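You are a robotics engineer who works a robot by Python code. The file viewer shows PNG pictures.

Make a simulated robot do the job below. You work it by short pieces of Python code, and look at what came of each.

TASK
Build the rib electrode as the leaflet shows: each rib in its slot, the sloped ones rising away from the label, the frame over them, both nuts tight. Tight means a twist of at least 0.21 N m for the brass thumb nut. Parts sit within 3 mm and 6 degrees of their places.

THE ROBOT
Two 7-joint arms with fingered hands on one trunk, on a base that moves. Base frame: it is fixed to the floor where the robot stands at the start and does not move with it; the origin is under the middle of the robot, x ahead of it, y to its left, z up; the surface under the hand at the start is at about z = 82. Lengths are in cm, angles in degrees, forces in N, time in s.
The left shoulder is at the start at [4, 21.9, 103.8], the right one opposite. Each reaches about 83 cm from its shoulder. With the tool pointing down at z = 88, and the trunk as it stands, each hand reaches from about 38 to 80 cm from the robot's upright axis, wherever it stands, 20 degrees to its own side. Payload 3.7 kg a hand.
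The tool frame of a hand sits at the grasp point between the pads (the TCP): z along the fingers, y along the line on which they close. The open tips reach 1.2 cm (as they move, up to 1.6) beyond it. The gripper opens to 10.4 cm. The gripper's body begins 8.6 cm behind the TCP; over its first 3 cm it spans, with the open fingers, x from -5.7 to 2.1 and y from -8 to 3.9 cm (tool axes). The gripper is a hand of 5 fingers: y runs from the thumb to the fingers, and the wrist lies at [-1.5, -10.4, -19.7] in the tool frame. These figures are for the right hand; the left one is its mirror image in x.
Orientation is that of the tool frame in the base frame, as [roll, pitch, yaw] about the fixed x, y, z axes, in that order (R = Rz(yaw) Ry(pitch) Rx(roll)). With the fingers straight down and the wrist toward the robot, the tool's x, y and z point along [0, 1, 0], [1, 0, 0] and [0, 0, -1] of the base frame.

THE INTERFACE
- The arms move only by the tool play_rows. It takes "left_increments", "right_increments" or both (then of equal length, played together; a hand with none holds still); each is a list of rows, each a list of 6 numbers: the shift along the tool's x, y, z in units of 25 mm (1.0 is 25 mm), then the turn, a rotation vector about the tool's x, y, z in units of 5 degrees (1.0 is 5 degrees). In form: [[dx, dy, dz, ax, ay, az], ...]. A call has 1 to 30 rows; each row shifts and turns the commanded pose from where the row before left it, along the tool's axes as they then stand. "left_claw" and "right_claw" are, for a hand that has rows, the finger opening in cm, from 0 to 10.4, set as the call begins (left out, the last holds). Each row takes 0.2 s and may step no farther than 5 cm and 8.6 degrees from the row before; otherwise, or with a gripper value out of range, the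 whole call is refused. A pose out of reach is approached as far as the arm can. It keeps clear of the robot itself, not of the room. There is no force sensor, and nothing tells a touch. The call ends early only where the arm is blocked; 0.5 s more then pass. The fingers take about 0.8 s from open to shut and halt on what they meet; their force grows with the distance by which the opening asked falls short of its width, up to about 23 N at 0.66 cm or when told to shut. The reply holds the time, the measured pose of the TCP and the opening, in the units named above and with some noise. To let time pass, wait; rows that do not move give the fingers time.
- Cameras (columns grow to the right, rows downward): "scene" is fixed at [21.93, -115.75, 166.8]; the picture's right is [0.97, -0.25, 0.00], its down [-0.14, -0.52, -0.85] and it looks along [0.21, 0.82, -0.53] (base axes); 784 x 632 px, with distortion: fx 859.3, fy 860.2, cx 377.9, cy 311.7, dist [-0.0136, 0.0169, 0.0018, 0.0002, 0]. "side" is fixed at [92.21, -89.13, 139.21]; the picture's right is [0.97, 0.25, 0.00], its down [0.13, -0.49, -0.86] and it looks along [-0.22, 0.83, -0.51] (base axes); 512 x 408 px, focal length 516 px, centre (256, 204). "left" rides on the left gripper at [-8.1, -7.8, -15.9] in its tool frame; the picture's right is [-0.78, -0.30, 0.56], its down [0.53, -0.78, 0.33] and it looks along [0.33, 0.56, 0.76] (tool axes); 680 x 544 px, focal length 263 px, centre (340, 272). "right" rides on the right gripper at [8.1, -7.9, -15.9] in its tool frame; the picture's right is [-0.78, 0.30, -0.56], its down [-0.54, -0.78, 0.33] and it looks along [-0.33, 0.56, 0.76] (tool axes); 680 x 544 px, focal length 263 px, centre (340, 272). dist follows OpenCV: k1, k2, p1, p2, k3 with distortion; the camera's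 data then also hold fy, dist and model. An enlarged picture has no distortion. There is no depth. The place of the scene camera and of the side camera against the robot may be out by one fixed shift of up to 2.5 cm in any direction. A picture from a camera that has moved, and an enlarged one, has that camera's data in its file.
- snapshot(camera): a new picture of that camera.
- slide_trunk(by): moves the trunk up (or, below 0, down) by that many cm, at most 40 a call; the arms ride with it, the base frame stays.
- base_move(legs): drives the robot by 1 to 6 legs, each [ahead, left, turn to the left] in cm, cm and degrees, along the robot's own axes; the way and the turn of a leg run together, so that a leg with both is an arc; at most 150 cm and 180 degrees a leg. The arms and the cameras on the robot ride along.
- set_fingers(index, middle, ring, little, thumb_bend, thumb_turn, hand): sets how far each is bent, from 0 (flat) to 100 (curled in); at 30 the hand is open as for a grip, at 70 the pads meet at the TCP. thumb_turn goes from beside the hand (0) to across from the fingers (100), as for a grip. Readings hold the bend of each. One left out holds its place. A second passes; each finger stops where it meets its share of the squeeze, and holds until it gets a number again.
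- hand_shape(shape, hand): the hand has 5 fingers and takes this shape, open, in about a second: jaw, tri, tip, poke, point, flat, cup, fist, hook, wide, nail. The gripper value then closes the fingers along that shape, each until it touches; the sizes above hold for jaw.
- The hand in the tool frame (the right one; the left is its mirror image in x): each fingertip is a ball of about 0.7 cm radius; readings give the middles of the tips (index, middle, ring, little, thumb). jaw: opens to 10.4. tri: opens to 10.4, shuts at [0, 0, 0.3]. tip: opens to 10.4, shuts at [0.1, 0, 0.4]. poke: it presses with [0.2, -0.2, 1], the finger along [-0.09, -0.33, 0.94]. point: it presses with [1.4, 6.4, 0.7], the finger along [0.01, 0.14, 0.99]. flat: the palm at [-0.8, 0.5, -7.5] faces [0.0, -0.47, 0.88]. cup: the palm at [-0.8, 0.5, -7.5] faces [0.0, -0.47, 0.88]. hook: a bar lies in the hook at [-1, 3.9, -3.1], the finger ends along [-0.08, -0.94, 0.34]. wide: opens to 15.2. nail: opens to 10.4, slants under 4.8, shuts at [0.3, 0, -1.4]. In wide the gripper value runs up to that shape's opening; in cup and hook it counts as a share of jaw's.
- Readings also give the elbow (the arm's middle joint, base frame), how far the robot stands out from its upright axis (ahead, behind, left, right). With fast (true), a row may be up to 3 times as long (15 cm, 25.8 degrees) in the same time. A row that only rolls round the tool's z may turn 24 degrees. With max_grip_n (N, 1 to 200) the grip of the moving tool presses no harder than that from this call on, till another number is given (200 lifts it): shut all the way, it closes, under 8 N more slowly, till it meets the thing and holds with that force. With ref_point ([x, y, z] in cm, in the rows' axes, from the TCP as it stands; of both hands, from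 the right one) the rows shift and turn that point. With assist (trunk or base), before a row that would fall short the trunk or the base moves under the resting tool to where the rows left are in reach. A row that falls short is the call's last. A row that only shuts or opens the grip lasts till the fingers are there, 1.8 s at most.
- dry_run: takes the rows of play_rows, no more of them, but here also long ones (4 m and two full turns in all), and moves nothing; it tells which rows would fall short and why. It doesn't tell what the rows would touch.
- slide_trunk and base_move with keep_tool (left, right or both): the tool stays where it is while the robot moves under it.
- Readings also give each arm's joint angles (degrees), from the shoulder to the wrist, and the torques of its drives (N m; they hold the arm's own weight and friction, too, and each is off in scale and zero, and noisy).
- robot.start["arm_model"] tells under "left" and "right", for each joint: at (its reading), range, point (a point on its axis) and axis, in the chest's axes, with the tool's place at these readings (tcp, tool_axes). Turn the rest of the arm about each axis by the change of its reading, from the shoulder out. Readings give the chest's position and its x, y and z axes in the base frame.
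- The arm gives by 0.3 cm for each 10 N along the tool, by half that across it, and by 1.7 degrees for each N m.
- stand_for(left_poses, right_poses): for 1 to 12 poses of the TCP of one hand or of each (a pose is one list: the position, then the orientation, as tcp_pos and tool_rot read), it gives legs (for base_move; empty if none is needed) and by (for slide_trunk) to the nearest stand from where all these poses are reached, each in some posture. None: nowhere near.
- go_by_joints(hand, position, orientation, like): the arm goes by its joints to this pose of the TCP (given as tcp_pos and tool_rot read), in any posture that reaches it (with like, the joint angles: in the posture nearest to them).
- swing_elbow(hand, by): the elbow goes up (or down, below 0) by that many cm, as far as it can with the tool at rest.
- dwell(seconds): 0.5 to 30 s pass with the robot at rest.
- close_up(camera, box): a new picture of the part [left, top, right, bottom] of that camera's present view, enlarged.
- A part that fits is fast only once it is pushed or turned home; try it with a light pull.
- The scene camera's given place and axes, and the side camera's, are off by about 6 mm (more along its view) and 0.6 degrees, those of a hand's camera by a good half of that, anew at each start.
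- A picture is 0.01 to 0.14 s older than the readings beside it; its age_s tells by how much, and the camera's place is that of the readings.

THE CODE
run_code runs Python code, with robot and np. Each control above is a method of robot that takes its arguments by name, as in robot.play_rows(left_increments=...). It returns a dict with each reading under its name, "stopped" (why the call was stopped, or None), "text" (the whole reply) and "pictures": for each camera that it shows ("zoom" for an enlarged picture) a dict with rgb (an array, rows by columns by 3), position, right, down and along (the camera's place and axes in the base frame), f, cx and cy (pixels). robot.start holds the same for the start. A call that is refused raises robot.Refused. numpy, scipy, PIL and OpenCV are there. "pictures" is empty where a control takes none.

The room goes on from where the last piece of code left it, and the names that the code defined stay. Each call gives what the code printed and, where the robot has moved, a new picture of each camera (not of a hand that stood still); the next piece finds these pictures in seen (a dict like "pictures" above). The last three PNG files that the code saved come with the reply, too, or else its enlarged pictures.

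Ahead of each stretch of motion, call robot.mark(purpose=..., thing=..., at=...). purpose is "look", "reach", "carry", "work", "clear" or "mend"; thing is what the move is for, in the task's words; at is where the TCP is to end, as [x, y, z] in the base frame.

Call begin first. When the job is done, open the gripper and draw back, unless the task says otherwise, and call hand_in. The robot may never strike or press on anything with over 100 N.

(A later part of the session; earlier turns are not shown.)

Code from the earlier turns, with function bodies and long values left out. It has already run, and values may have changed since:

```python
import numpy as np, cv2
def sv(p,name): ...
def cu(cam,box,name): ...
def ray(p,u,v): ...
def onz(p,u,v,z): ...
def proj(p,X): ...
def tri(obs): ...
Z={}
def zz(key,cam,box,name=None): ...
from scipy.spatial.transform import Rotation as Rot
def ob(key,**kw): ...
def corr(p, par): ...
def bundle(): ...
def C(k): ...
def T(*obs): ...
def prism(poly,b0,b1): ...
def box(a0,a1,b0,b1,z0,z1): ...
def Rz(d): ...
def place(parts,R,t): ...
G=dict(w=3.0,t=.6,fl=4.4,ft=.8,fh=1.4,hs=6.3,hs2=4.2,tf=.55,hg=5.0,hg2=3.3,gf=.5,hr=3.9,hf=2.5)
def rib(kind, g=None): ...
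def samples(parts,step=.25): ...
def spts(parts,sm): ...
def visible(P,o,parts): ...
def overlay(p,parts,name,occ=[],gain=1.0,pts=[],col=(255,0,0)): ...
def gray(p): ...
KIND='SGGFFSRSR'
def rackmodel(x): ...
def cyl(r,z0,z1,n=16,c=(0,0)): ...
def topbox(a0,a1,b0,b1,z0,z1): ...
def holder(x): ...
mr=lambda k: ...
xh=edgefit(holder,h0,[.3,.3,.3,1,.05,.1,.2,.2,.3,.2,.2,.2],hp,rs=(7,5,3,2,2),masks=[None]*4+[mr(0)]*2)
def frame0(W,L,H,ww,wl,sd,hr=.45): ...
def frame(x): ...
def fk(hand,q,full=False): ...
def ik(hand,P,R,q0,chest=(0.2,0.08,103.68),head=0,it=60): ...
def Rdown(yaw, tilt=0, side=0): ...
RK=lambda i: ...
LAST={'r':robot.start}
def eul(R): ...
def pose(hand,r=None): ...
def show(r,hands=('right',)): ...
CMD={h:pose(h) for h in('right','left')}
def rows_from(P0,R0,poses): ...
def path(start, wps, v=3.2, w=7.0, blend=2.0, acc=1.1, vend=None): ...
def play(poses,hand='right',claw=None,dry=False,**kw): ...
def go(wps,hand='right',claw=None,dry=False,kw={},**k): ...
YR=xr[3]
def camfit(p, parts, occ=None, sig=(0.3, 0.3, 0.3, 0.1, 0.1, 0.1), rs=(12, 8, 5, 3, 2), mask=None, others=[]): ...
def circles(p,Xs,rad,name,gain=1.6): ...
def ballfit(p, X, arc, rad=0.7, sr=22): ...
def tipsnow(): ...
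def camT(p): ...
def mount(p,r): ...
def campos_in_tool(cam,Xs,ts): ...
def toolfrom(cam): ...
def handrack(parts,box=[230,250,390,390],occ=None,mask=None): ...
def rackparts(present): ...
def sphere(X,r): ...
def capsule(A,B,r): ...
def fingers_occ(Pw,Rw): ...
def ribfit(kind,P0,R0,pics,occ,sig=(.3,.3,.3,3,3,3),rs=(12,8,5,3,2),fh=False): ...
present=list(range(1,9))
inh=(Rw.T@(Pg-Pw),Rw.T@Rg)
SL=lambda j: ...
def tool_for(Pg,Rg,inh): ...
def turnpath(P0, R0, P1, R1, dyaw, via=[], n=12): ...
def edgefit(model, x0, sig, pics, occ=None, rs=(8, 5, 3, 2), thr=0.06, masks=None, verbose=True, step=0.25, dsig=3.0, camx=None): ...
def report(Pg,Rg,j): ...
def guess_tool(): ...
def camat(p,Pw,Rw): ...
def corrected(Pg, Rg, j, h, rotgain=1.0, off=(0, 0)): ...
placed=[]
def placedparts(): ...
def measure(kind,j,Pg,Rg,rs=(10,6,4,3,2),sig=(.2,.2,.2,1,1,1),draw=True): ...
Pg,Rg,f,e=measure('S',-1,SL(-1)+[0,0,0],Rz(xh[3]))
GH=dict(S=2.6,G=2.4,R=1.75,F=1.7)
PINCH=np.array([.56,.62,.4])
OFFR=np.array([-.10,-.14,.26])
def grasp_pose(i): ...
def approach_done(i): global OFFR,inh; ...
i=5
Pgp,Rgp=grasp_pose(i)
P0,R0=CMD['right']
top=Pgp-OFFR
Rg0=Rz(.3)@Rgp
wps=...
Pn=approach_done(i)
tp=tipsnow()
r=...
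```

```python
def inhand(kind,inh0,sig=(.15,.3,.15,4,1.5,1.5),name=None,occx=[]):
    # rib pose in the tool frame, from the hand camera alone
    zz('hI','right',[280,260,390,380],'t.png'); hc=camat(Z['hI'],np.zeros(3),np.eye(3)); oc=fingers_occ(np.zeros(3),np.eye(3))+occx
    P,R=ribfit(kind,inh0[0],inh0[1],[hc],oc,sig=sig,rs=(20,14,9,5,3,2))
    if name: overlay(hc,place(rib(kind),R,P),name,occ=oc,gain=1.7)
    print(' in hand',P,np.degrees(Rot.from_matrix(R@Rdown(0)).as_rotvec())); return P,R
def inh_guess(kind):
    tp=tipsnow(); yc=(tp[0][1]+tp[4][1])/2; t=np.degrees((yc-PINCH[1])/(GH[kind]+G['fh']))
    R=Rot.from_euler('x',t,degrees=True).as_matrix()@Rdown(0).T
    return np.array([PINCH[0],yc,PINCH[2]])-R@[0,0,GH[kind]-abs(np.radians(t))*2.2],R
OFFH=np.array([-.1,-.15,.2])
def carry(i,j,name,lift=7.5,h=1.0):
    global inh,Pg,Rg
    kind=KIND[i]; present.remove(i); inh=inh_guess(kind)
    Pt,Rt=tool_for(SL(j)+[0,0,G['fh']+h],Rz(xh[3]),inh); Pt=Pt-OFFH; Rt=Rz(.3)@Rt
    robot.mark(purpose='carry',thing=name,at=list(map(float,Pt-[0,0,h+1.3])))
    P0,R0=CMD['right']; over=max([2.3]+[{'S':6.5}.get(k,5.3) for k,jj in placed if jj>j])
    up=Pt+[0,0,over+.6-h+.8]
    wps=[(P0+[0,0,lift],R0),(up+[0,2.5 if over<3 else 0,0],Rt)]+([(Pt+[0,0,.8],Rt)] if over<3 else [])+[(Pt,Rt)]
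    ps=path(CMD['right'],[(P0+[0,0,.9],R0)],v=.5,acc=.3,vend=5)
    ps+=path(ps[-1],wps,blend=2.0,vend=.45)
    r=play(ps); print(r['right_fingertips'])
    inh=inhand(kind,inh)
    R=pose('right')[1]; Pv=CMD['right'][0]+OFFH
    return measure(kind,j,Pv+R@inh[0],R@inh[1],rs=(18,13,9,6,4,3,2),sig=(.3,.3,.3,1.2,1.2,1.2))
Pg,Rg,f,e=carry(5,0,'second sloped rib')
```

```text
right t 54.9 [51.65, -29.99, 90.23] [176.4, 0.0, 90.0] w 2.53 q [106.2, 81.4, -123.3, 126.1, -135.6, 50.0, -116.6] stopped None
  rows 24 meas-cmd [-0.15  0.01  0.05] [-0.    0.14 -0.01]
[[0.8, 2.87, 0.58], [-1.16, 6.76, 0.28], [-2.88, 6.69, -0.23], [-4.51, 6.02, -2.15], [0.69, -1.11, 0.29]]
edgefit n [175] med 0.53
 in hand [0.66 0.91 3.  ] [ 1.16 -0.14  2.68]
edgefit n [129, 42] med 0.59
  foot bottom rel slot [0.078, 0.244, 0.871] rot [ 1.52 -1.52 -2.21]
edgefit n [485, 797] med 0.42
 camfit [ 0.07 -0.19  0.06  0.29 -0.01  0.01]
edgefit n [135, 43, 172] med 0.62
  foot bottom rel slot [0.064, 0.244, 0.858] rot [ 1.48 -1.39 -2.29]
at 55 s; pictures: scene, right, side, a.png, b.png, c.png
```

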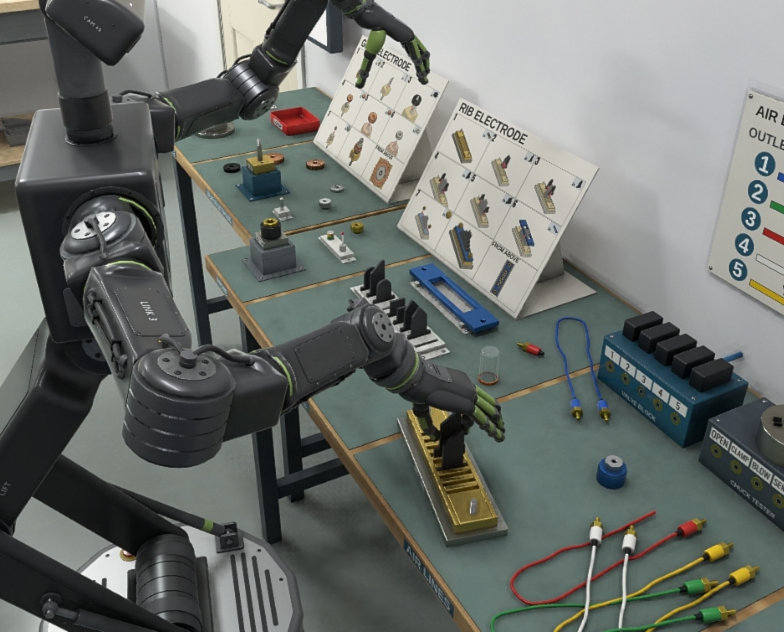

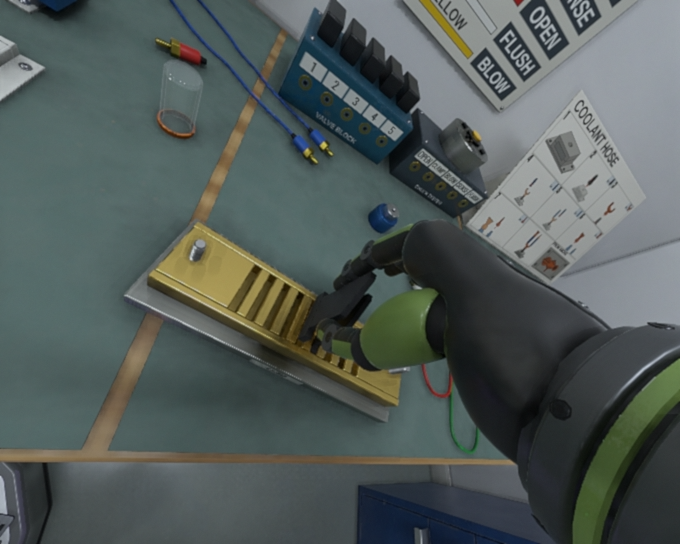

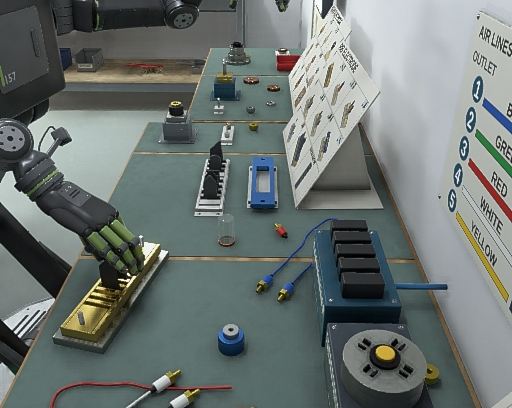

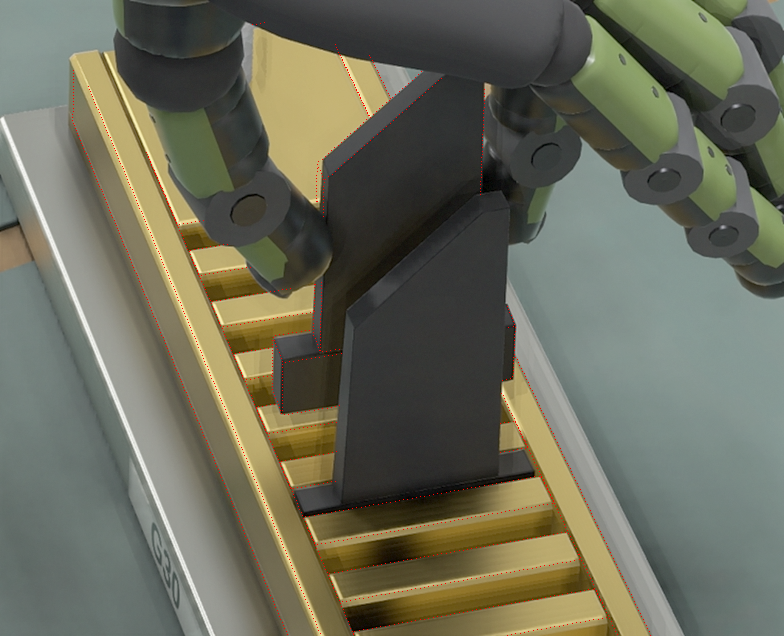

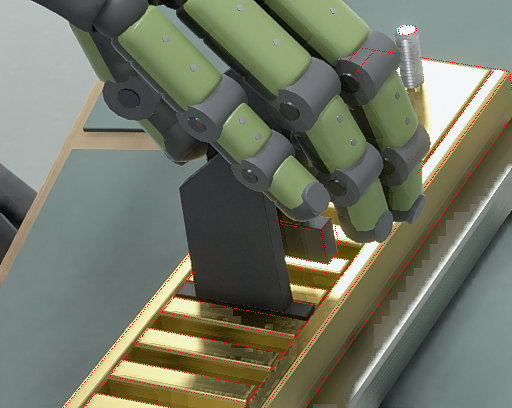

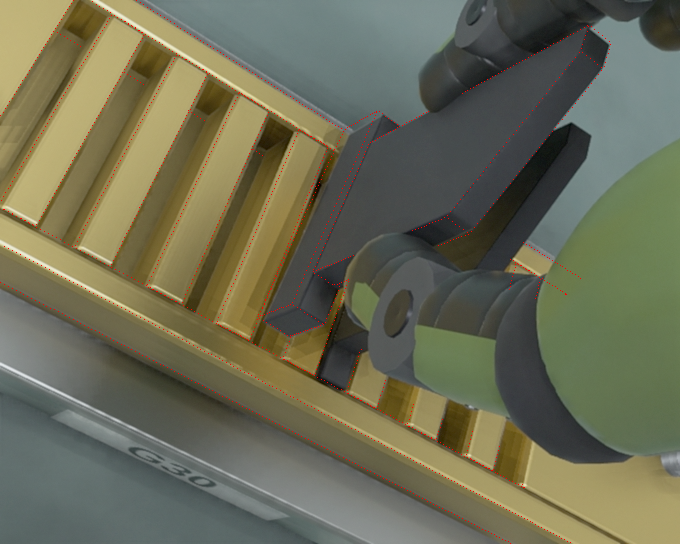

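```python
def insert(kind,j,Pg,Rg,tol=.055):
    Pn,Rn=corrected(Pg,Rg,j,.25,1.0)
    go([(Pn+[0,0,.25],Rn),(Pn,Rn)],acc=.2,blend=.2)
    Pg,Rg,f,e=measure(kind,j,SL(j)+[0,0,G['fh']+.25],Rz(xh[3]),draw=True)
    if abs(f[1])>tol or abs(f[0])>.1 or abs(e[2])>1.0:
        print('NOT TRUE'); return False,Pg,Rg
    return sink(kind,j,Pg,Rg)
def sink(kind,j,Pg,Rg):
    P0,R0=CMD['right']
    Pn,Rn=corrected(Pg,Rg,j,-1.25,.6,off=(0.01,-.01)); Pm=Pn.copy(); Pm[2]=P0[2]-.1
    play([(Pm,Rn)]+[(Pm+(Pn-Pm)*s,Rn) for s in(.18,.4,.65,.87,1)])
    Pg,Rg,f,e=measure(kind,j,SL(j)+[0,0,G['fh']-1.25],Rz(xh[3]))
    print(LAST['r']['right_fingertips'])
    return abs(f[2]+1.25)<.1,Pg,Rg
OFFH=CMD['right'][0]*0+(Pg-pose('right')[1]@inh[0])-CMD['right'][0]; print(OFFH)
ok,Pg,Rg=insert('S',0,Pg,Rg); print(ok)
```

```text
[-0.26 -0.05  0.2 ]
right t 56.2 [51.57, -30.21, 89.72] [177.4, 1.3, 92.4] w 2.53 q [105.8, 80.6, -123.5, 124.9, -134.2, 49.0, -120.3] stopped None
  rows 5 meas-cmd [-0.29 -0.04  0.12] [ 0.16 -0.28  0.09]
edgefit n [135, 53] med 0.6
  foot bottom rel slot [-0.042, 0.046, 0.284] rot [ 0.45 -0.43 -0.1 ]
edgefit n [468, 760] med 0.51
 camfit [ 0.06 -0.33  0.06  0.68 -0.02  0.18]
edgefit n [133, 56, 181] med 0.58
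  foot bottom rel slot [-0.045, 0.044, 0.274] rot [ 0.31 -0.33 -0.16]
right t 57.7 [51.71, -30.18, 88.34] [178.1, 1.6, 92.4] w 2.53 q [103.6, 79.3, -124.0, 123.6, -136.2, 47.9, -118.6] stopped None
  rows 6 meas-cmd [-0.22  0.03  0.26] [ 0.01  0.21 -0.03]
edgefit n [88, 22] med 0.41
  foot bottom rel slot [-0.029, 0.061, -1.371] rot [-0.74  0.57 -0.05]
edgefit n [286, 610] med 0.6
 camfit [ 0.06 -0.01 -0.04 -0.54 -0.29  0.08]
edgefit n [89, 19, 121] med 0.52
  foot bottom rel slot [-0.025, 0.063, -1.331] rot [-0.35  0.42 -0.21]
[[0.8, 2.87, 0.58], [-1.16, 6.76, 0.28], [-2.88, 6.69, -0.23], [-4.51, 6.02, -2.15], [0.69, -1.11, 0.29]]
True
at 58 s; pictures: scene, right, side, a.png, b.png, c.png
```

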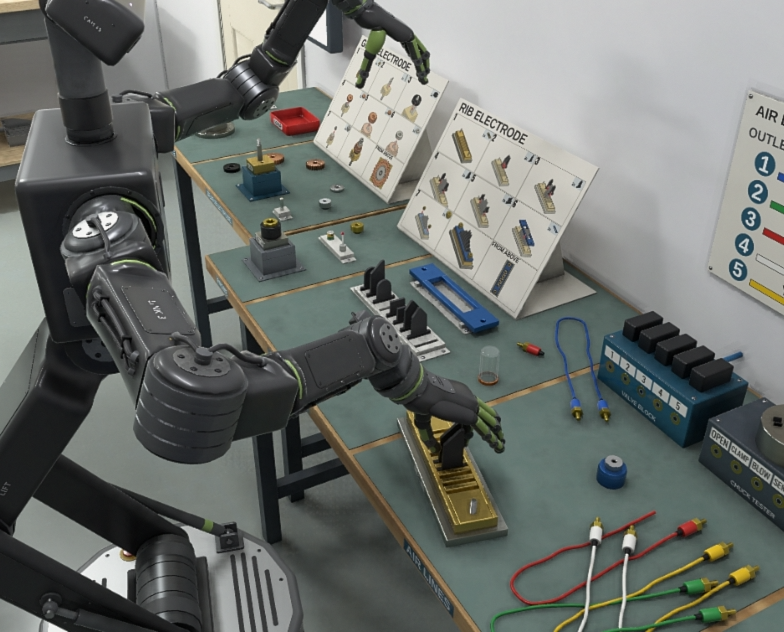

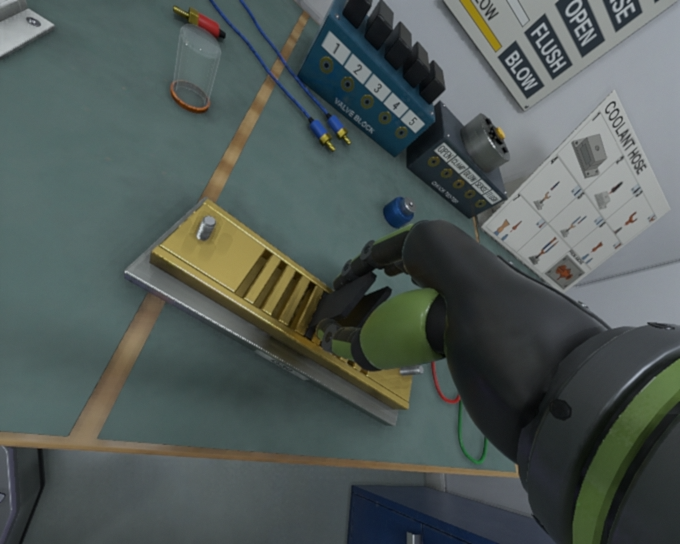

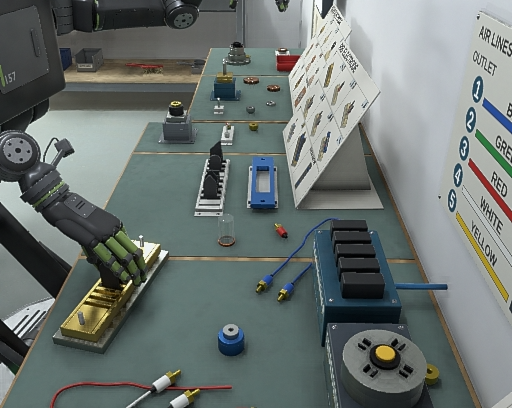

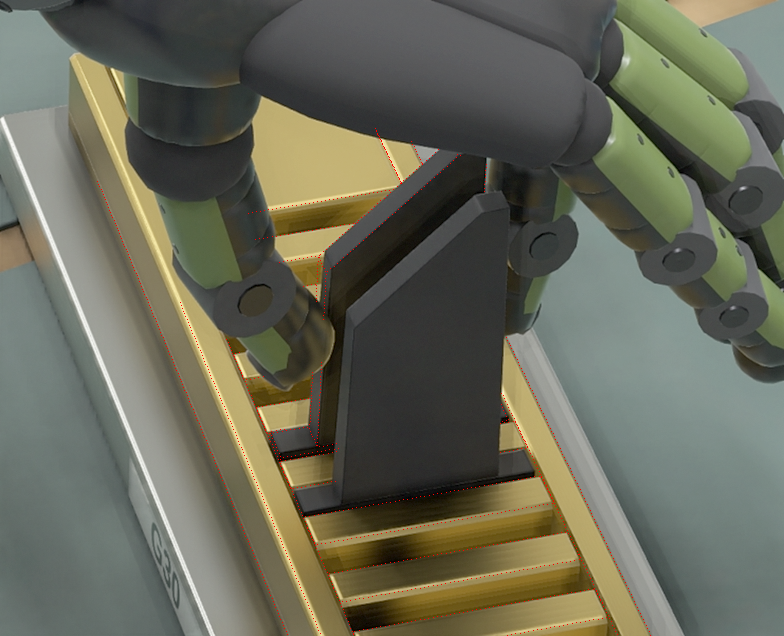

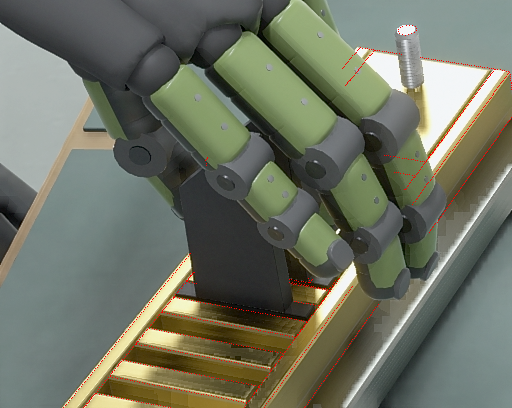

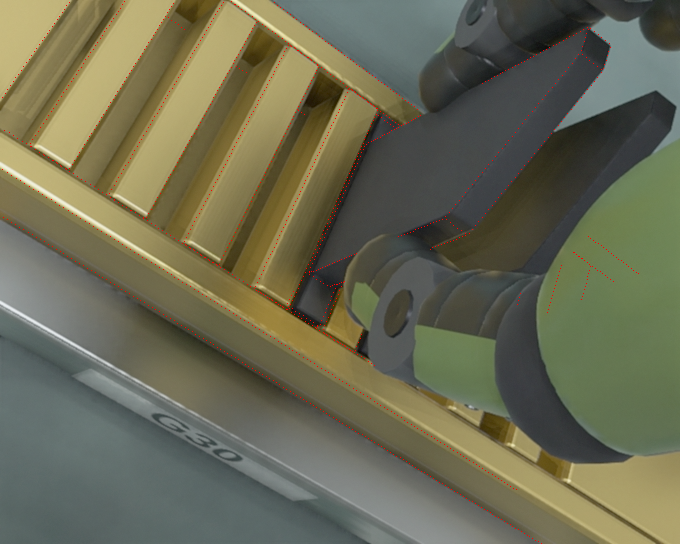

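```python
def release(kind,j,name):
    robot.mark(purpose='clear',thing=name,at=list(map(float,CMD['right'][0]+[0,0,6])))
    tb=min(52,LAST['r']['right_bend'][4]-1.5)
    r=show(robot.set_fingers(index=47,thumb_bend=tb,thumb_turn=96.5,hand='right')); print(tb,r['right_fingertips'],r['right_bend'])
    placed.append((kind,j)); tp=tipsnow()
    assert tp[0][1]>3.3 and tp[4][1]<-1.9
def fetch(i,name):
    Pgp,Rgp=grasp_pose(i); Rg0=Rz(.2)@Rgp
    robot.mark(purpose='reach',thing=name,at=list(map(float,Pgp)))
    P0,R0=CMD['right']; j=placed[-1][1]
    hi=max([2.3]+[{'S':6.5}.get(k,5.3) for k,jj in placed if jj>j-4])
    up=P0.copy(); up[2]=max(P0[2]+2.5,xh[2]+hi+1.1+1.2)
    top=Pgp-OFFR; top[2]=max(Pgp[2]+3.5,83.82+max([dict(S=6.45,G=5.2,R=3.95,F=2.5)[KIND[n]] for n in present if n<=i+1])+1.1+1.2)
    r=go([(up,R0),(top,Rg0),(Pgp-OFFR+[0,0,1.3],Rg0)],blend=2.2,vend=.6); print(r['right_fingertips'],r['right_bend'])
    Pn=approach_done(i); d=Pn-CMD['right'][0]; print(d); assert np.abs(d[:2]).max()<.5
    return Pn
def pinch(i,Pn):
    go([(Pn,CMD['right'][1])],acc=.5)
    r=show(robot.set_fingers(index=51,thumb_bend=59,thumb_turn=96.5,hand='right')); print(r['right_fingertips'],r['right_bend'])
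    Pn=approach_done(i); d=Rz(YR).T@(Pn-CMD['right'][0]); print(d); tp=tipsnow()
    assert abs(tp[4][0]-.56)<.16 and abs(d[1])<.11 and abs(d[0])<.2
    r=show(robot.set_fingers(index=68,thumb_bend=67,thumb_turn=96.5,hand='right')); print(r['right_fingertips'],r['right_bend'])
    assert 2.3<r['right_grip_width']<2.9
PINCH=np.array([.58,.72,.4])
release('S',0,'second sloped rib')
Pn=fetch(7,'third sloped rib')
pinch(7,Pn)
zz('hA','right',[280,260,390,380],'c.png');
```

```text
right t 59.0 [51.7, -30.18, 88.33] [178.1, 1.6, 92.4] w 6.5 q [103.6, 79.4, -124.0, 123.6, -136.2, 47.9, -118.6] stopped None
43.5 [[0.61, 3.74, 0.42], [-1.16, 6.76, 0.28], [-2.88, 6.69, -0.23], [-4.51, 6.02, -2.15], [0.43, -4.21, 0.29]] [47.0, 25.0, 25.0, 26.0, 48.0, 96.0]
right t 64.4 [53.62, 18.29, 88.07] [180.0, 0.1, 103.6] w 6.56 q [81.3, -3.7, -97.1, 88.6, -136.0, 78.4, -94.2] stopped None
  rows 22 meas-cmd [-0.16  0.01  0.12] [-0.1  -0.02 -0.22]
[[0.61, 3.74, 0.42], [-1.16, 6.76, 0.28], [-2.88, 6.69, -0.23], [-4.51, 6.02, -2.15], [0.54, -4.43, 0.34]] [47.0, 25.0, 25.0, 26.0, 50.0, 97.0]
edgefit n [280, 332] med 0.64
 camfit [ 0.09  0.05  0.05 -0.17  0.03  0.13]
edgefit n [234] med 0.7
 OFFR [0.   0.04 0.24] [-179.94    0.26  103.73] rib off [-0. -0. -0.]
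[-0.09 -0.03 -1.36]
right t 65.3 [53.61, 18.28, 86.66] [180.0, 0.1, 103.6] w 6.56 q [76.6, -3.4, -94.7, 87.9, -140.3, 79.8, -96.5] stopped None
  rows 3 meas-cmd [-0.07  0.03  0.08] [-0.1  -0.02 -0.22]
right t 66.4 [53.59, 18.31, 86.67] [180.0, 0.1, 103.6] w 3.97 q [76.7, -3.5, -94.7, 87.9, -140.3, 79.8, -96.4] stopped None
[[0.51, 3.17, 0.41], [-1.16, 6.76, 0.28], [-2.88, 6.69, -0.23], [-4.51, 6.02, -2.15], [0.48, -2.33, 0.24]] [51.0, 25.0, 25.0, 26.0, 58.0, 98.0]
edgefit n [250, 288] med 0.66
 camfit [ 0.03  0.03 -0.04 -0.12  0.    0.11]
edgefit n [231] med 0.53
 OFFR [0.04 0.06 0.22] [-179.97    0.22  103.71] rib off [ 0.01  0.   -0.  ]
[-0.04 -0.    0.02]
right t 67.6 [53.5, 18.29, 86.6] [180.0, 0.1, 103.6] w 2.6 q [76.7, -3.4, -94.7, 87.9, -140.3, 79.8, -96.4] stopped None
[[0.73, 2.83, 0.67], [-1.16, 6.76, 0.28], [-2.88, 6.69, -0.23], [-4.51, 6.02, -2.15], [0.39, -1.25, 0.3]] [52.0, 25.0, 25.0, 26.0, 45.0, 99.0]
at 68 s; pictures: scene, right, side, t.png, a.png, c.png
```

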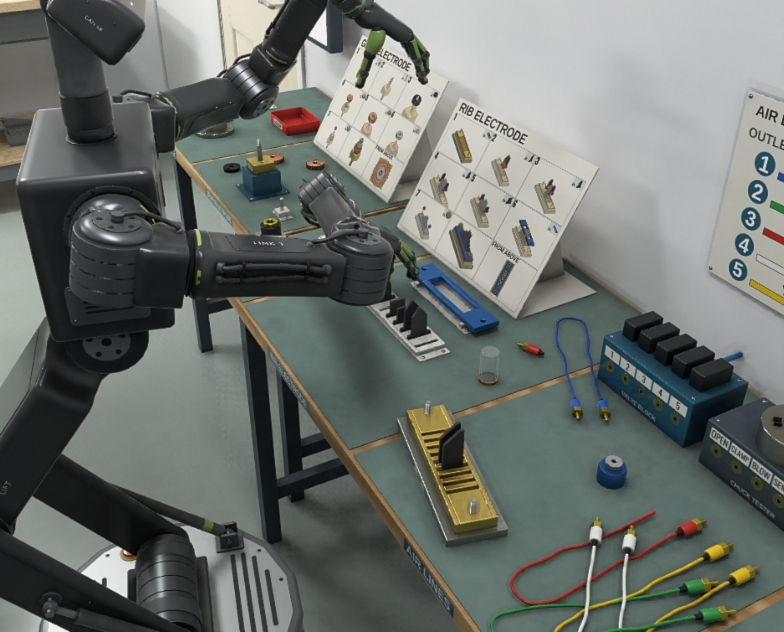

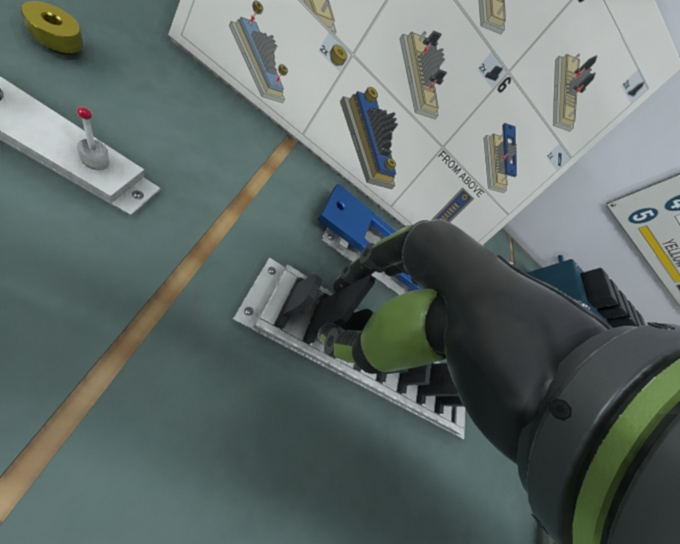

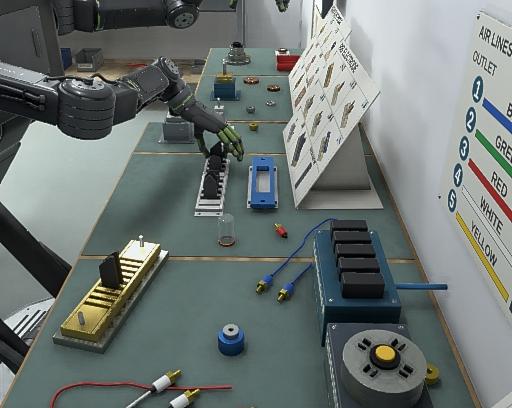

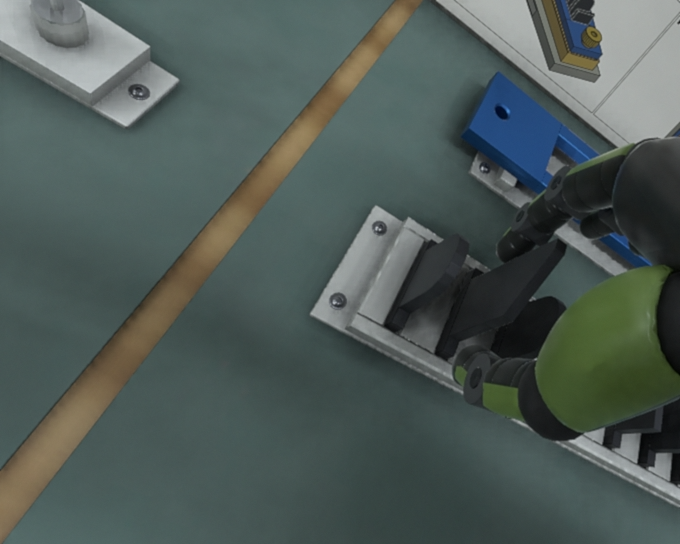

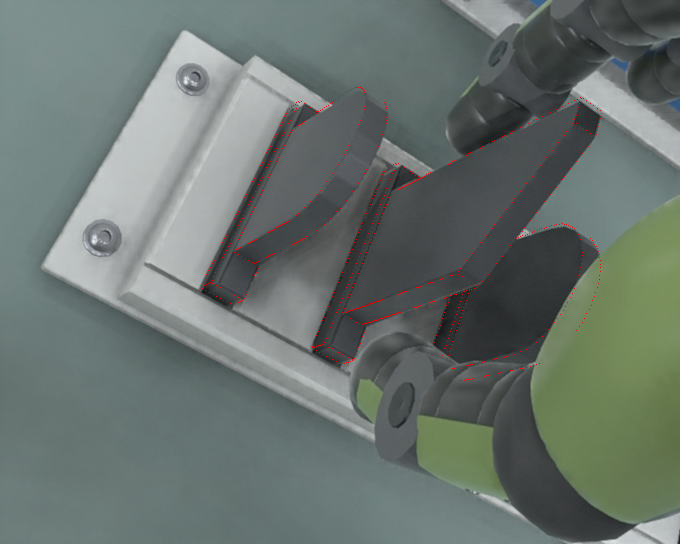

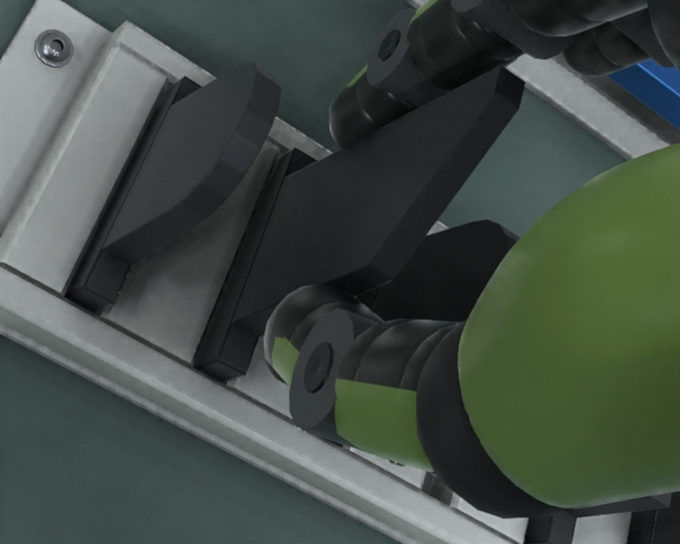

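```python
Pg,Rg,f,e=carry(7,1,'third sloped rib')
assert np.abs(f[:2]).max()<.6 and np.abs(e).max()<6
OFFH=(Pg-pose('right')[1]@inh[0])-CMD['right'][0]; print(OFFH)
ok,Pg,Rg=insert('S',1,Pg,Rg); print(ok)
```

```text
right t 73.8 [51.79, -28.59, 90.43] [179.1, -0.2, 90.0] w 2.6 q [74.3, 79.4, -87.3, 125.2, -131.8, 57.3, -121.6] stopped None
  rows 25 meas-cmd [-0.28  0.02  0.11] [ 0.2   0.13 -0.01]
[[0.75, 2.77, 0.74], [-1.16, 6.76, 0.28], [-2.88, 6.69, -0.23], [-4.51, 6.02, -2.15], [0.59, -1.31, 0.32]]
edgefit n [170] med 0.46
 in hand [0.57 0.69 3.12] [ 3.41 -0.03  1.51]
edgefit n [127, 44] med 0.59
  foot bottom rel slot [-0.083, 0.092, 0.935] rot [ 0.95  2.52 -0.14]
edgefit n [434, 725] med 0.54
 camfit [ 0.09 -0.05 -0.02 -0.17  0.06 -0.09]
edgefit n [127, 46, 181] med 0.7
  foot bottom rel slot [-0.07, 0.12, 0.91] rot [ 1.24  2.06 -0.4 ]
[-0.23  0.04  0.27]
right t 74.8 [51.81, -28.56, 89.71] [177.3, 1.0, 90.5] w 2.6 q [72.6, 79.6, -88.1, 126.3, -137.0, 56.3, -119.2] stopped None
  rows 4 meas-cmd [-0.19  0.09  0.05] [0.26 0.38 0.1 ]
edgefit n [135, 55] med 0.7
  foot bottom rel slot [-0.066, -0.053, 0.227] rot [ 0.31 -0.02  0.2 ]
edgefit n [432, 707] med 0.45
 camfit [ 0.02 -0.24  0.04  0.4  -0.06  0.05]
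edgefit n [133, 55, 186] med 0.7
  foot bottom rel slot [-0.067, -0.071, 0.22] rot [ 0.09 -0.01  0.01]
NOT TRUE
False
at 75 s; pictures: scene, right, side, a.png, b.png, c.png
```

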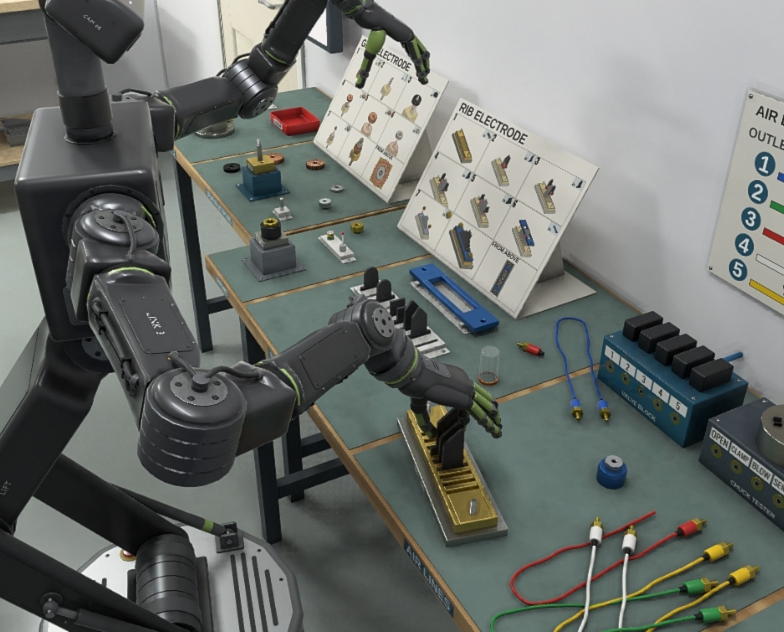

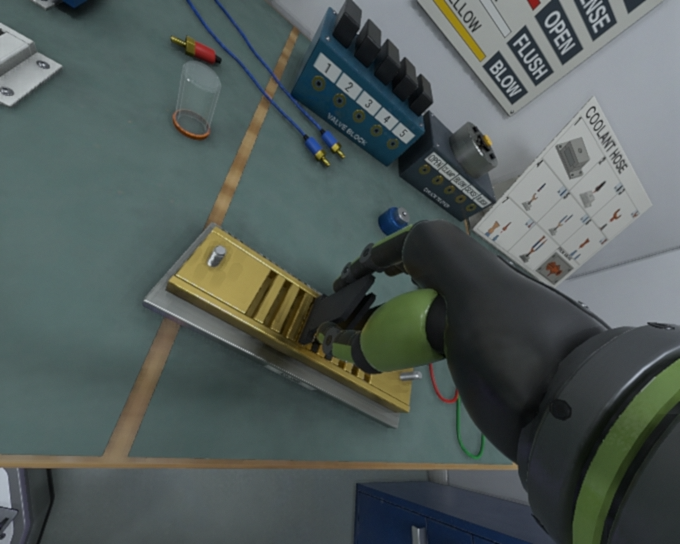

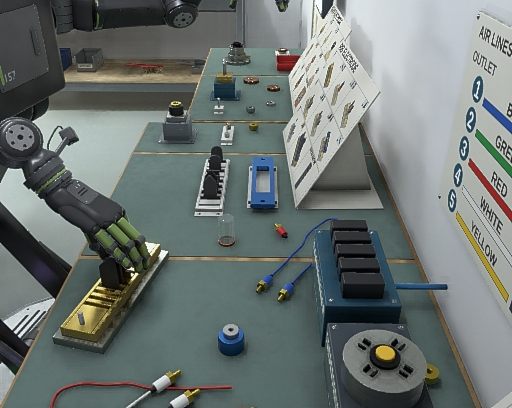

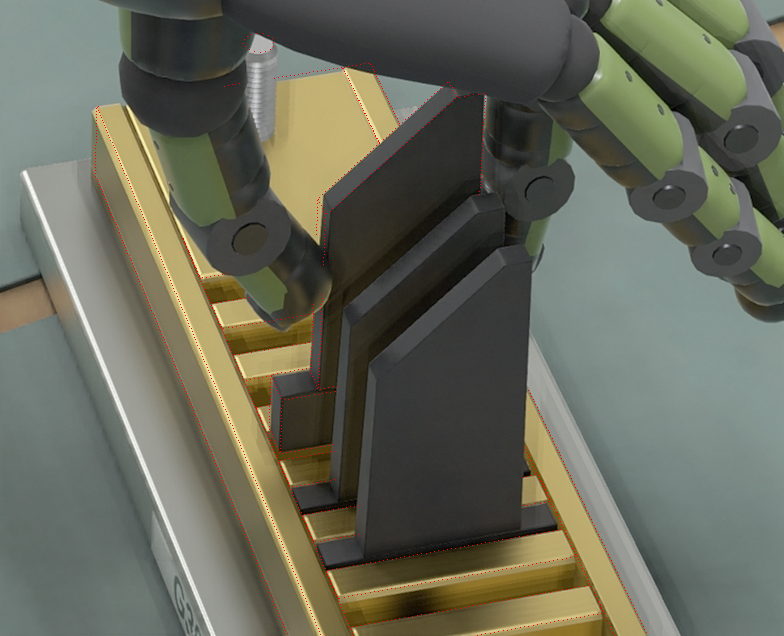

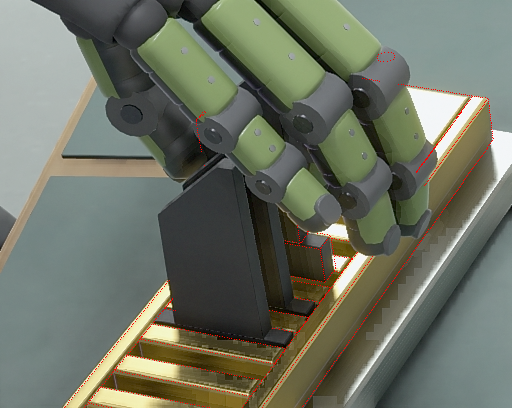

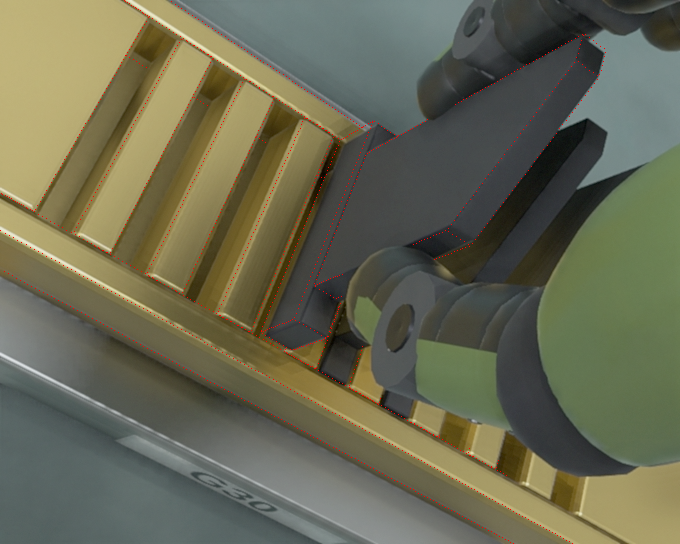

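```python
def sink(kind,j,Pg,Rg):
    P0,R0=CMD['right']
    Pn,Rn=corrected(Pg,Rg,j,-1.22,.6,off=(0.01,0)); Pm=Pn.copy(); Pm[2]=P0[2]-.05
    play([(Pm,Rn)]+[(Pm+(Pn-Pm)*s,Rn) for s in(.12,.33,.6,.86,1)])
    Pg,Rg,f,e=measure(kind,j,SL(j)+[0,0,G['fh']-1.22],Rz(xh[3]))
    print(LAST['r']['right_fingertips'])
    return f[2]<-1.1,Pg,Rg
ok,Pg,Rg=sink('S',1,Pg,Rg); print(ok)
```

```text
right t 76.3 [51.94, -28.54, 88.38] [177.3, 1.0, 90.5] w 2.6 q [70.8, 78.9, -88.9, 125.4, -139.6, 54.9, -117.7] stopped None
  rows 6 meas-cmd [-0.14  0.03  0.16] [0.31 0.37 0.11]
edgefit n [95, 19] med 0.46
  foot bottom rel slot [-0.023, 0.033, -1.355] rot [-0.9   0.4  -0.03]
edgefit n [330, 590] med 0.38
 camfit [ 0.09 -0.07  0.16 -0.15  0.05 -0.17]
edgefit n [99, 22, 88] med 0.49
  foot bottom rel slot [-0.027, -0.013, -1.334] rot [-1.08  0.35  0.09]
[[0.75, 2.77, 0.74], [-1.16, 6.76, 0.28], [-2.88, 6.69, -0.23], [-4.51, 6.02, -2.15], [0.59, -1.31, 0.32]]
True
at 76 s; pictures: scene, right, side, a.png, b.png, c.png
```

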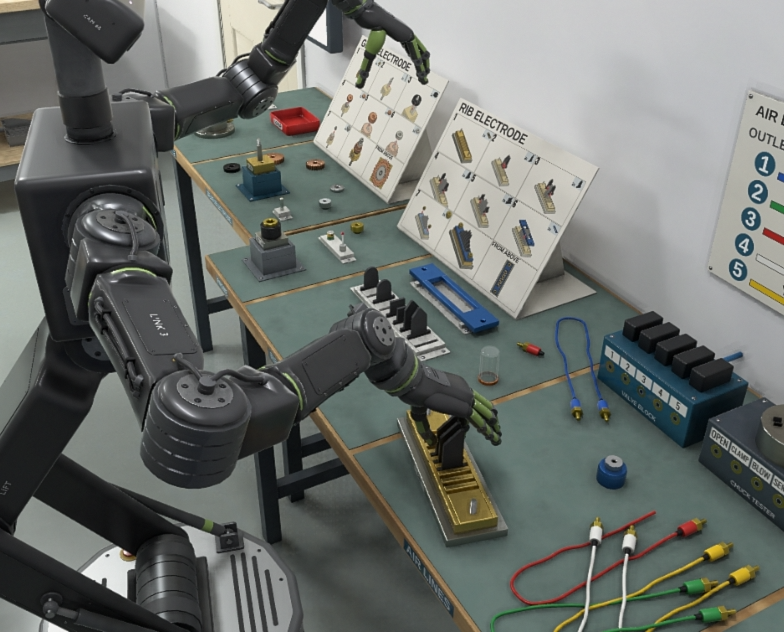

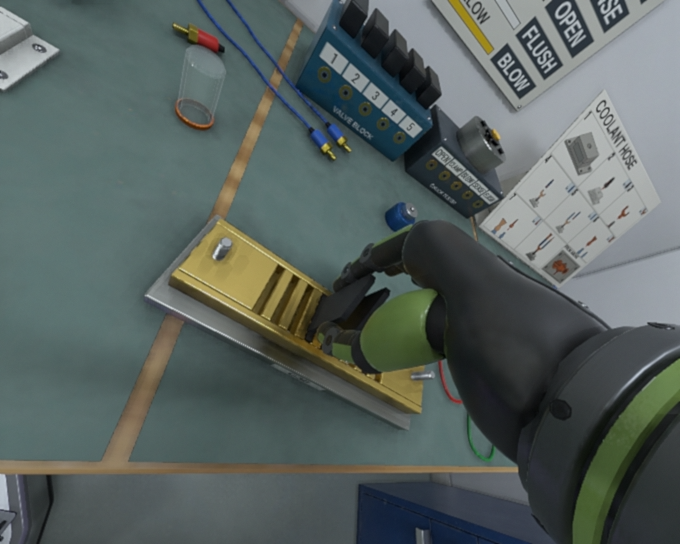

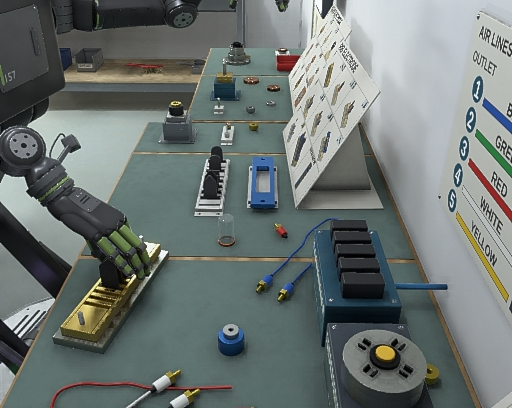

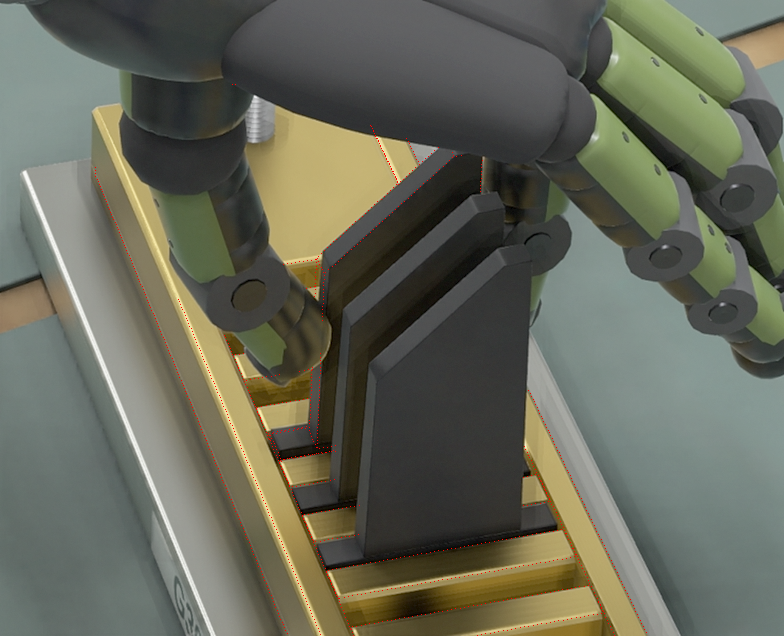

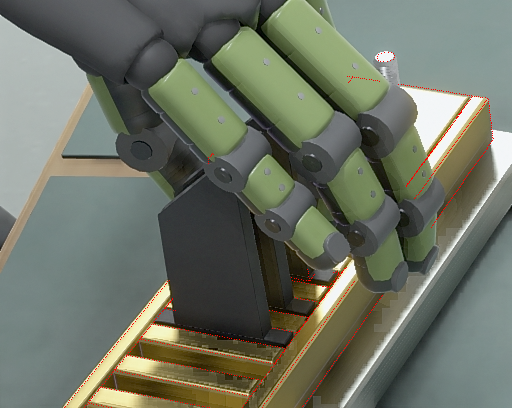

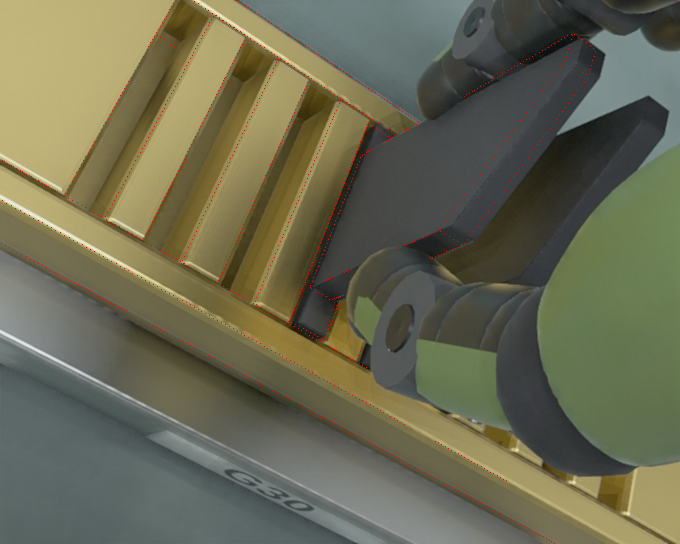

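```python
_path=path
def path(start,wps,v=3.2,w=7.0,blend=2.0,acc=1.1,vend=None,alat=1.0):
    W=[start]+list(wps); Ps=[];Qs=[]
    for (P0,R0),(P1,R1) in zip(W[:-1],W[1:]):
        rv=Rot.from_matrix(R0.T@R1).as_rotvec()
        L=max(np.linalg.norm(P1-P0),np.degrees(np.linalg.norm(rv))*v/w); n=max(2,int(L/.05))
        for s in np.arange(n)/n: Ps.append(P0+(P1-P0)*s)
        Qs.append((Rot.from_matrix(R0)*Rot.from_rotvec(np.outer(np.arange(n)/n,rv))).as_quat())
    Ps=np.array(Ps+[W[-1][0]]); Q=np.vstack(Qs+[Rot.from_matrix(W[-1][1]).as_quat()[None]])
    for i in range(1,len(Q)):
        if Q[i]@Q[i-1]<0: Q[i]=-Q[i]
    A=np.c_[Ps,Q]; k=min(int(blend/.05),len(A)-2)
    if k>1 and len(W)>2:
        B=np.vstack([2*A[0]-A[k:0:-1],A,2*A[-1]-A[-2:-k-2:-1]]); ker=np.bartlett(2*k+1); ker/=ker.sum()
        A=np.stack([np.convolve(B[:,j],ker,'valid') for j in range(7)],1)
    Rr=Rot.from_quat(A[:,3:]); dP=np.diff(A[:,:3],axis=0)
    ds=np.maximum(np.linalg.norm(dP,axis=1),np.degrees((Rr[:-1].inv()*Rr[1:]).magnitude())*v/w)+1e-9
    s=np.r_[0,np.cumsum(ds)]; sm=(s[1:]+s[:-1])/2
    vel=np.minimum(v,np.minimum(np.sqrt(2*acc*sm+.04),np.sqrt(2*(vend or acc)*(s[-1]-sm)+.01)))
    if len(W)>2:
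        kap=np.linalg.norm(np.gradient(dP/ds[:,None],axis=0),axis=1)/ds; vel=np.minimum(vel,np.maximum(.5,np.sqrt(alat/(kap+1e-6))))
        for i in range(1,len(vel)): vel[i]=min(vel[i],np.sqrt(vel[i-1]**2+2*acc*ds[i]))
        for i in range(len(vel)-2,-1,-1): vel[i]=min(vel[i],np.sqrt(vel[i+1]**2+2*max(acc,vend or 0)*ds[i]))
    t=np.r_[0,np.cumsum(ds/vel)]; n=max(1,int(np.ceil(t[-1])))
    out=[]
    for tt in np.arange(1,n+1)/n*t[-1]:
        a=np.array([np.interp(tt,t,A[:,j]) for j in range(7)]); out.append((a[:3],Rot.from_quat(a[3:]).as_matrix()))
    out[-1]=(np.array(W[-1][0],float),W[-1][1]); return out
HT=dict(S=6.45,G=5.2,R=3.95,F=2.5)
def release(kind,j,name,**kw):
    robot.mark(purpose='clear',thing=name,at=list(map(float,CMD['right'][0]+[0,0,6])))
    tb=min(52,LAST['r']['right_bend'][4]-1.5)
    r=show(robot.set_fingers(index=47,thumb_bend=tb,thumb_turn=96.5,hand='right',**kw)); print(tb,r['right_fingertips'],r['right_bend'])
    placed.append((kind,j)); tp=tipsnow()
    assert tp[0][1]>3.3 and tp[4][1]<-1.9
def carry(i,j,name,h=1.0):
    global inh,Pg,Rg
    kind=KIND[i]; present.remove(i); inh=inh_guess(kind)
    Pt,Rt=tool_for(SL(j)+[0,0,G['fh']+h],Rz(xh[3]),inh); Pt=Pt-OFFH; Rt=Rz(.3)@Rt
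    robot.mark(purpose='carry',thing=name,at=list(map(float,Pt-[0,0,h+1.3])))
    lift=max([3.]+[HT[KIND[n]]+1.3+1.2 for n in present if n<i])
    P0,R0=CMD['right']; wps=[(P0+[0,0,lift],R0)]
    if j>0: wps+=[(Pt+[0,9.5-1.51*j+2,2.6],Rt),(Pt+[0,.7,2.4],Rt),(Pt,Rt)]
    else: wps+=[(Pt+[0,1.51*(2.5-j),7.2],Rt),(Pt+[0,-.6,7.2],Rt),(Pt+[0,-.1,1.5],Rt),(Pt,Rt)]
    ps=path(CMD['right'],[(P0+[0,0,.9],R0)],v=.5,acc=.3,vend=5)
    ps+=path(ps[-1],wps,blend=1.8,vend=.45)
    r=play(ps); print(r['right_fingertips'])
    inh=inhand(kind,inh,occx=[(((V-CMD['right'][0]-OFFH)@CMD['right'][1]),E) for V,E in placedparts()])
    R=pose('right')[1]; Pv=CMD['right'][0]+OFFH
    return measure(kind,j,Pv+R@inh[0],R@inh[1],rs=(18,13,9,6,4,3,2),sig=(.3,.3,.3,1.2,1.2,1.2))
release('S',1,'third sloped rib',middle=14,ring=12,little=12)
Pn=fetch(1,'first gabled rib')
pinch(1,Pn)
zz('hA','right',[280,260,390,380],'c.png');
```

```text
right t 77.6 [51.95, -28.54, 88.41] [177.3, 1.0, 90.5] w 6.57 q [70.8, 78.9, -88.8, 125.4, -139.6, 54.9, -117.7] stopped None
44.5 [[0.63, 3.9, 0.4], [-1.09, 8.28, -0.33], [-3.02, 8.37, -1.07], [-4.94, 6.86, -2.73], [0.47, -4.13, 0.28]] [45.0, 16.0, 12.0, 14.0, 47.0, 96.0]
right t 82.2 [57.15, 3.05, 87.6] [-180.0, 0.2, 103.8] w 8.11 q [76.2, 23.3, -90.9, 104.7, -139.4, 74.8, -106.1] stopped None
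  rows 19 meas-cmd [-0.17  0.01 -0.1 ] [-0.19 -0.05 -0.02]
[[0.58, 3.7, 0.45], [-1.09, 8.58, -0.28], [-3.01, 8.38, -1.21], [-4.94, 6.86, -2.73], [0.3, -5.91, 0.16]] [47.0, 14.0, 12.0, 12.0, 33.0, 96.0]
edgefit n [399, 588] med 0.59
 camfit [-0.09 -0.03  0.04 -0.04  0.09 -0.02]
edgefit n [217] med 0.57
 OFFR [-0.07  0.01  0.24] [-179.9     0.22  103.78] rib off [-0.01 -0.01  0.  ]
[ 0.11  0.03 -1.32]
right t 83.3 [57.23, 3.04, 86.59] [-180.0, 0.1, 103.8] w 8.11 q [75.0, 23.1, -91.7, 103.8, -140.8, 73.5, -105.9] stopped None
  rows 3 meas-cmd [-0.21 -0.03  0.21] [-0.1  -0.02 -0.02]
right t 84.5 [57.21, 3.05, 86.61] [-180.0, 0.1, 103.8] w 6.11 q [75.0, 23.1, -91.7, 103.8, -140.8, 73.6, -105.8] stopped None
[[0.66, 3.22, 0.36], [-1.09, 8.58, -0.28], [-3.01, 8.38, -1.21], [-4.94, 6.86, -2.73], [0.2, -4.44, 0.45]] [50.0, 14.0, 12.0, 12.0, 33.0, 98.0]
edgefit n [393, 576] med 0.61
 camfit [-0.02 -0.02  0.06 -0.11  0.1   0.07]
edgefit n [216] med 0.54
 OFFR [-0.11 -0.03  0.3 ] [-179.88    0.18  103.87] rib off [-0.   -0.01  0.  ]
[ 0.05  0.03 -0.06]
Traceback (most recent call last):
  File "code52", line 54, in <module>
    pinch(1,Pn)
    ~~~~~^^^^^^
  File "code49", line 22, in pinch
    assert abs(tp[4][0]-.56)<.16 and abs(d[1])<.11 and abs(d[0])<.2
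           ^^^^^^^^^^^^^^^^^^^^^^^^^^^^^^^^^^^^^^^^^^^^^^^^^^^^^^^^
AssertionError
at 85 s; pictures: scene, right, side, t.png, a.png
```

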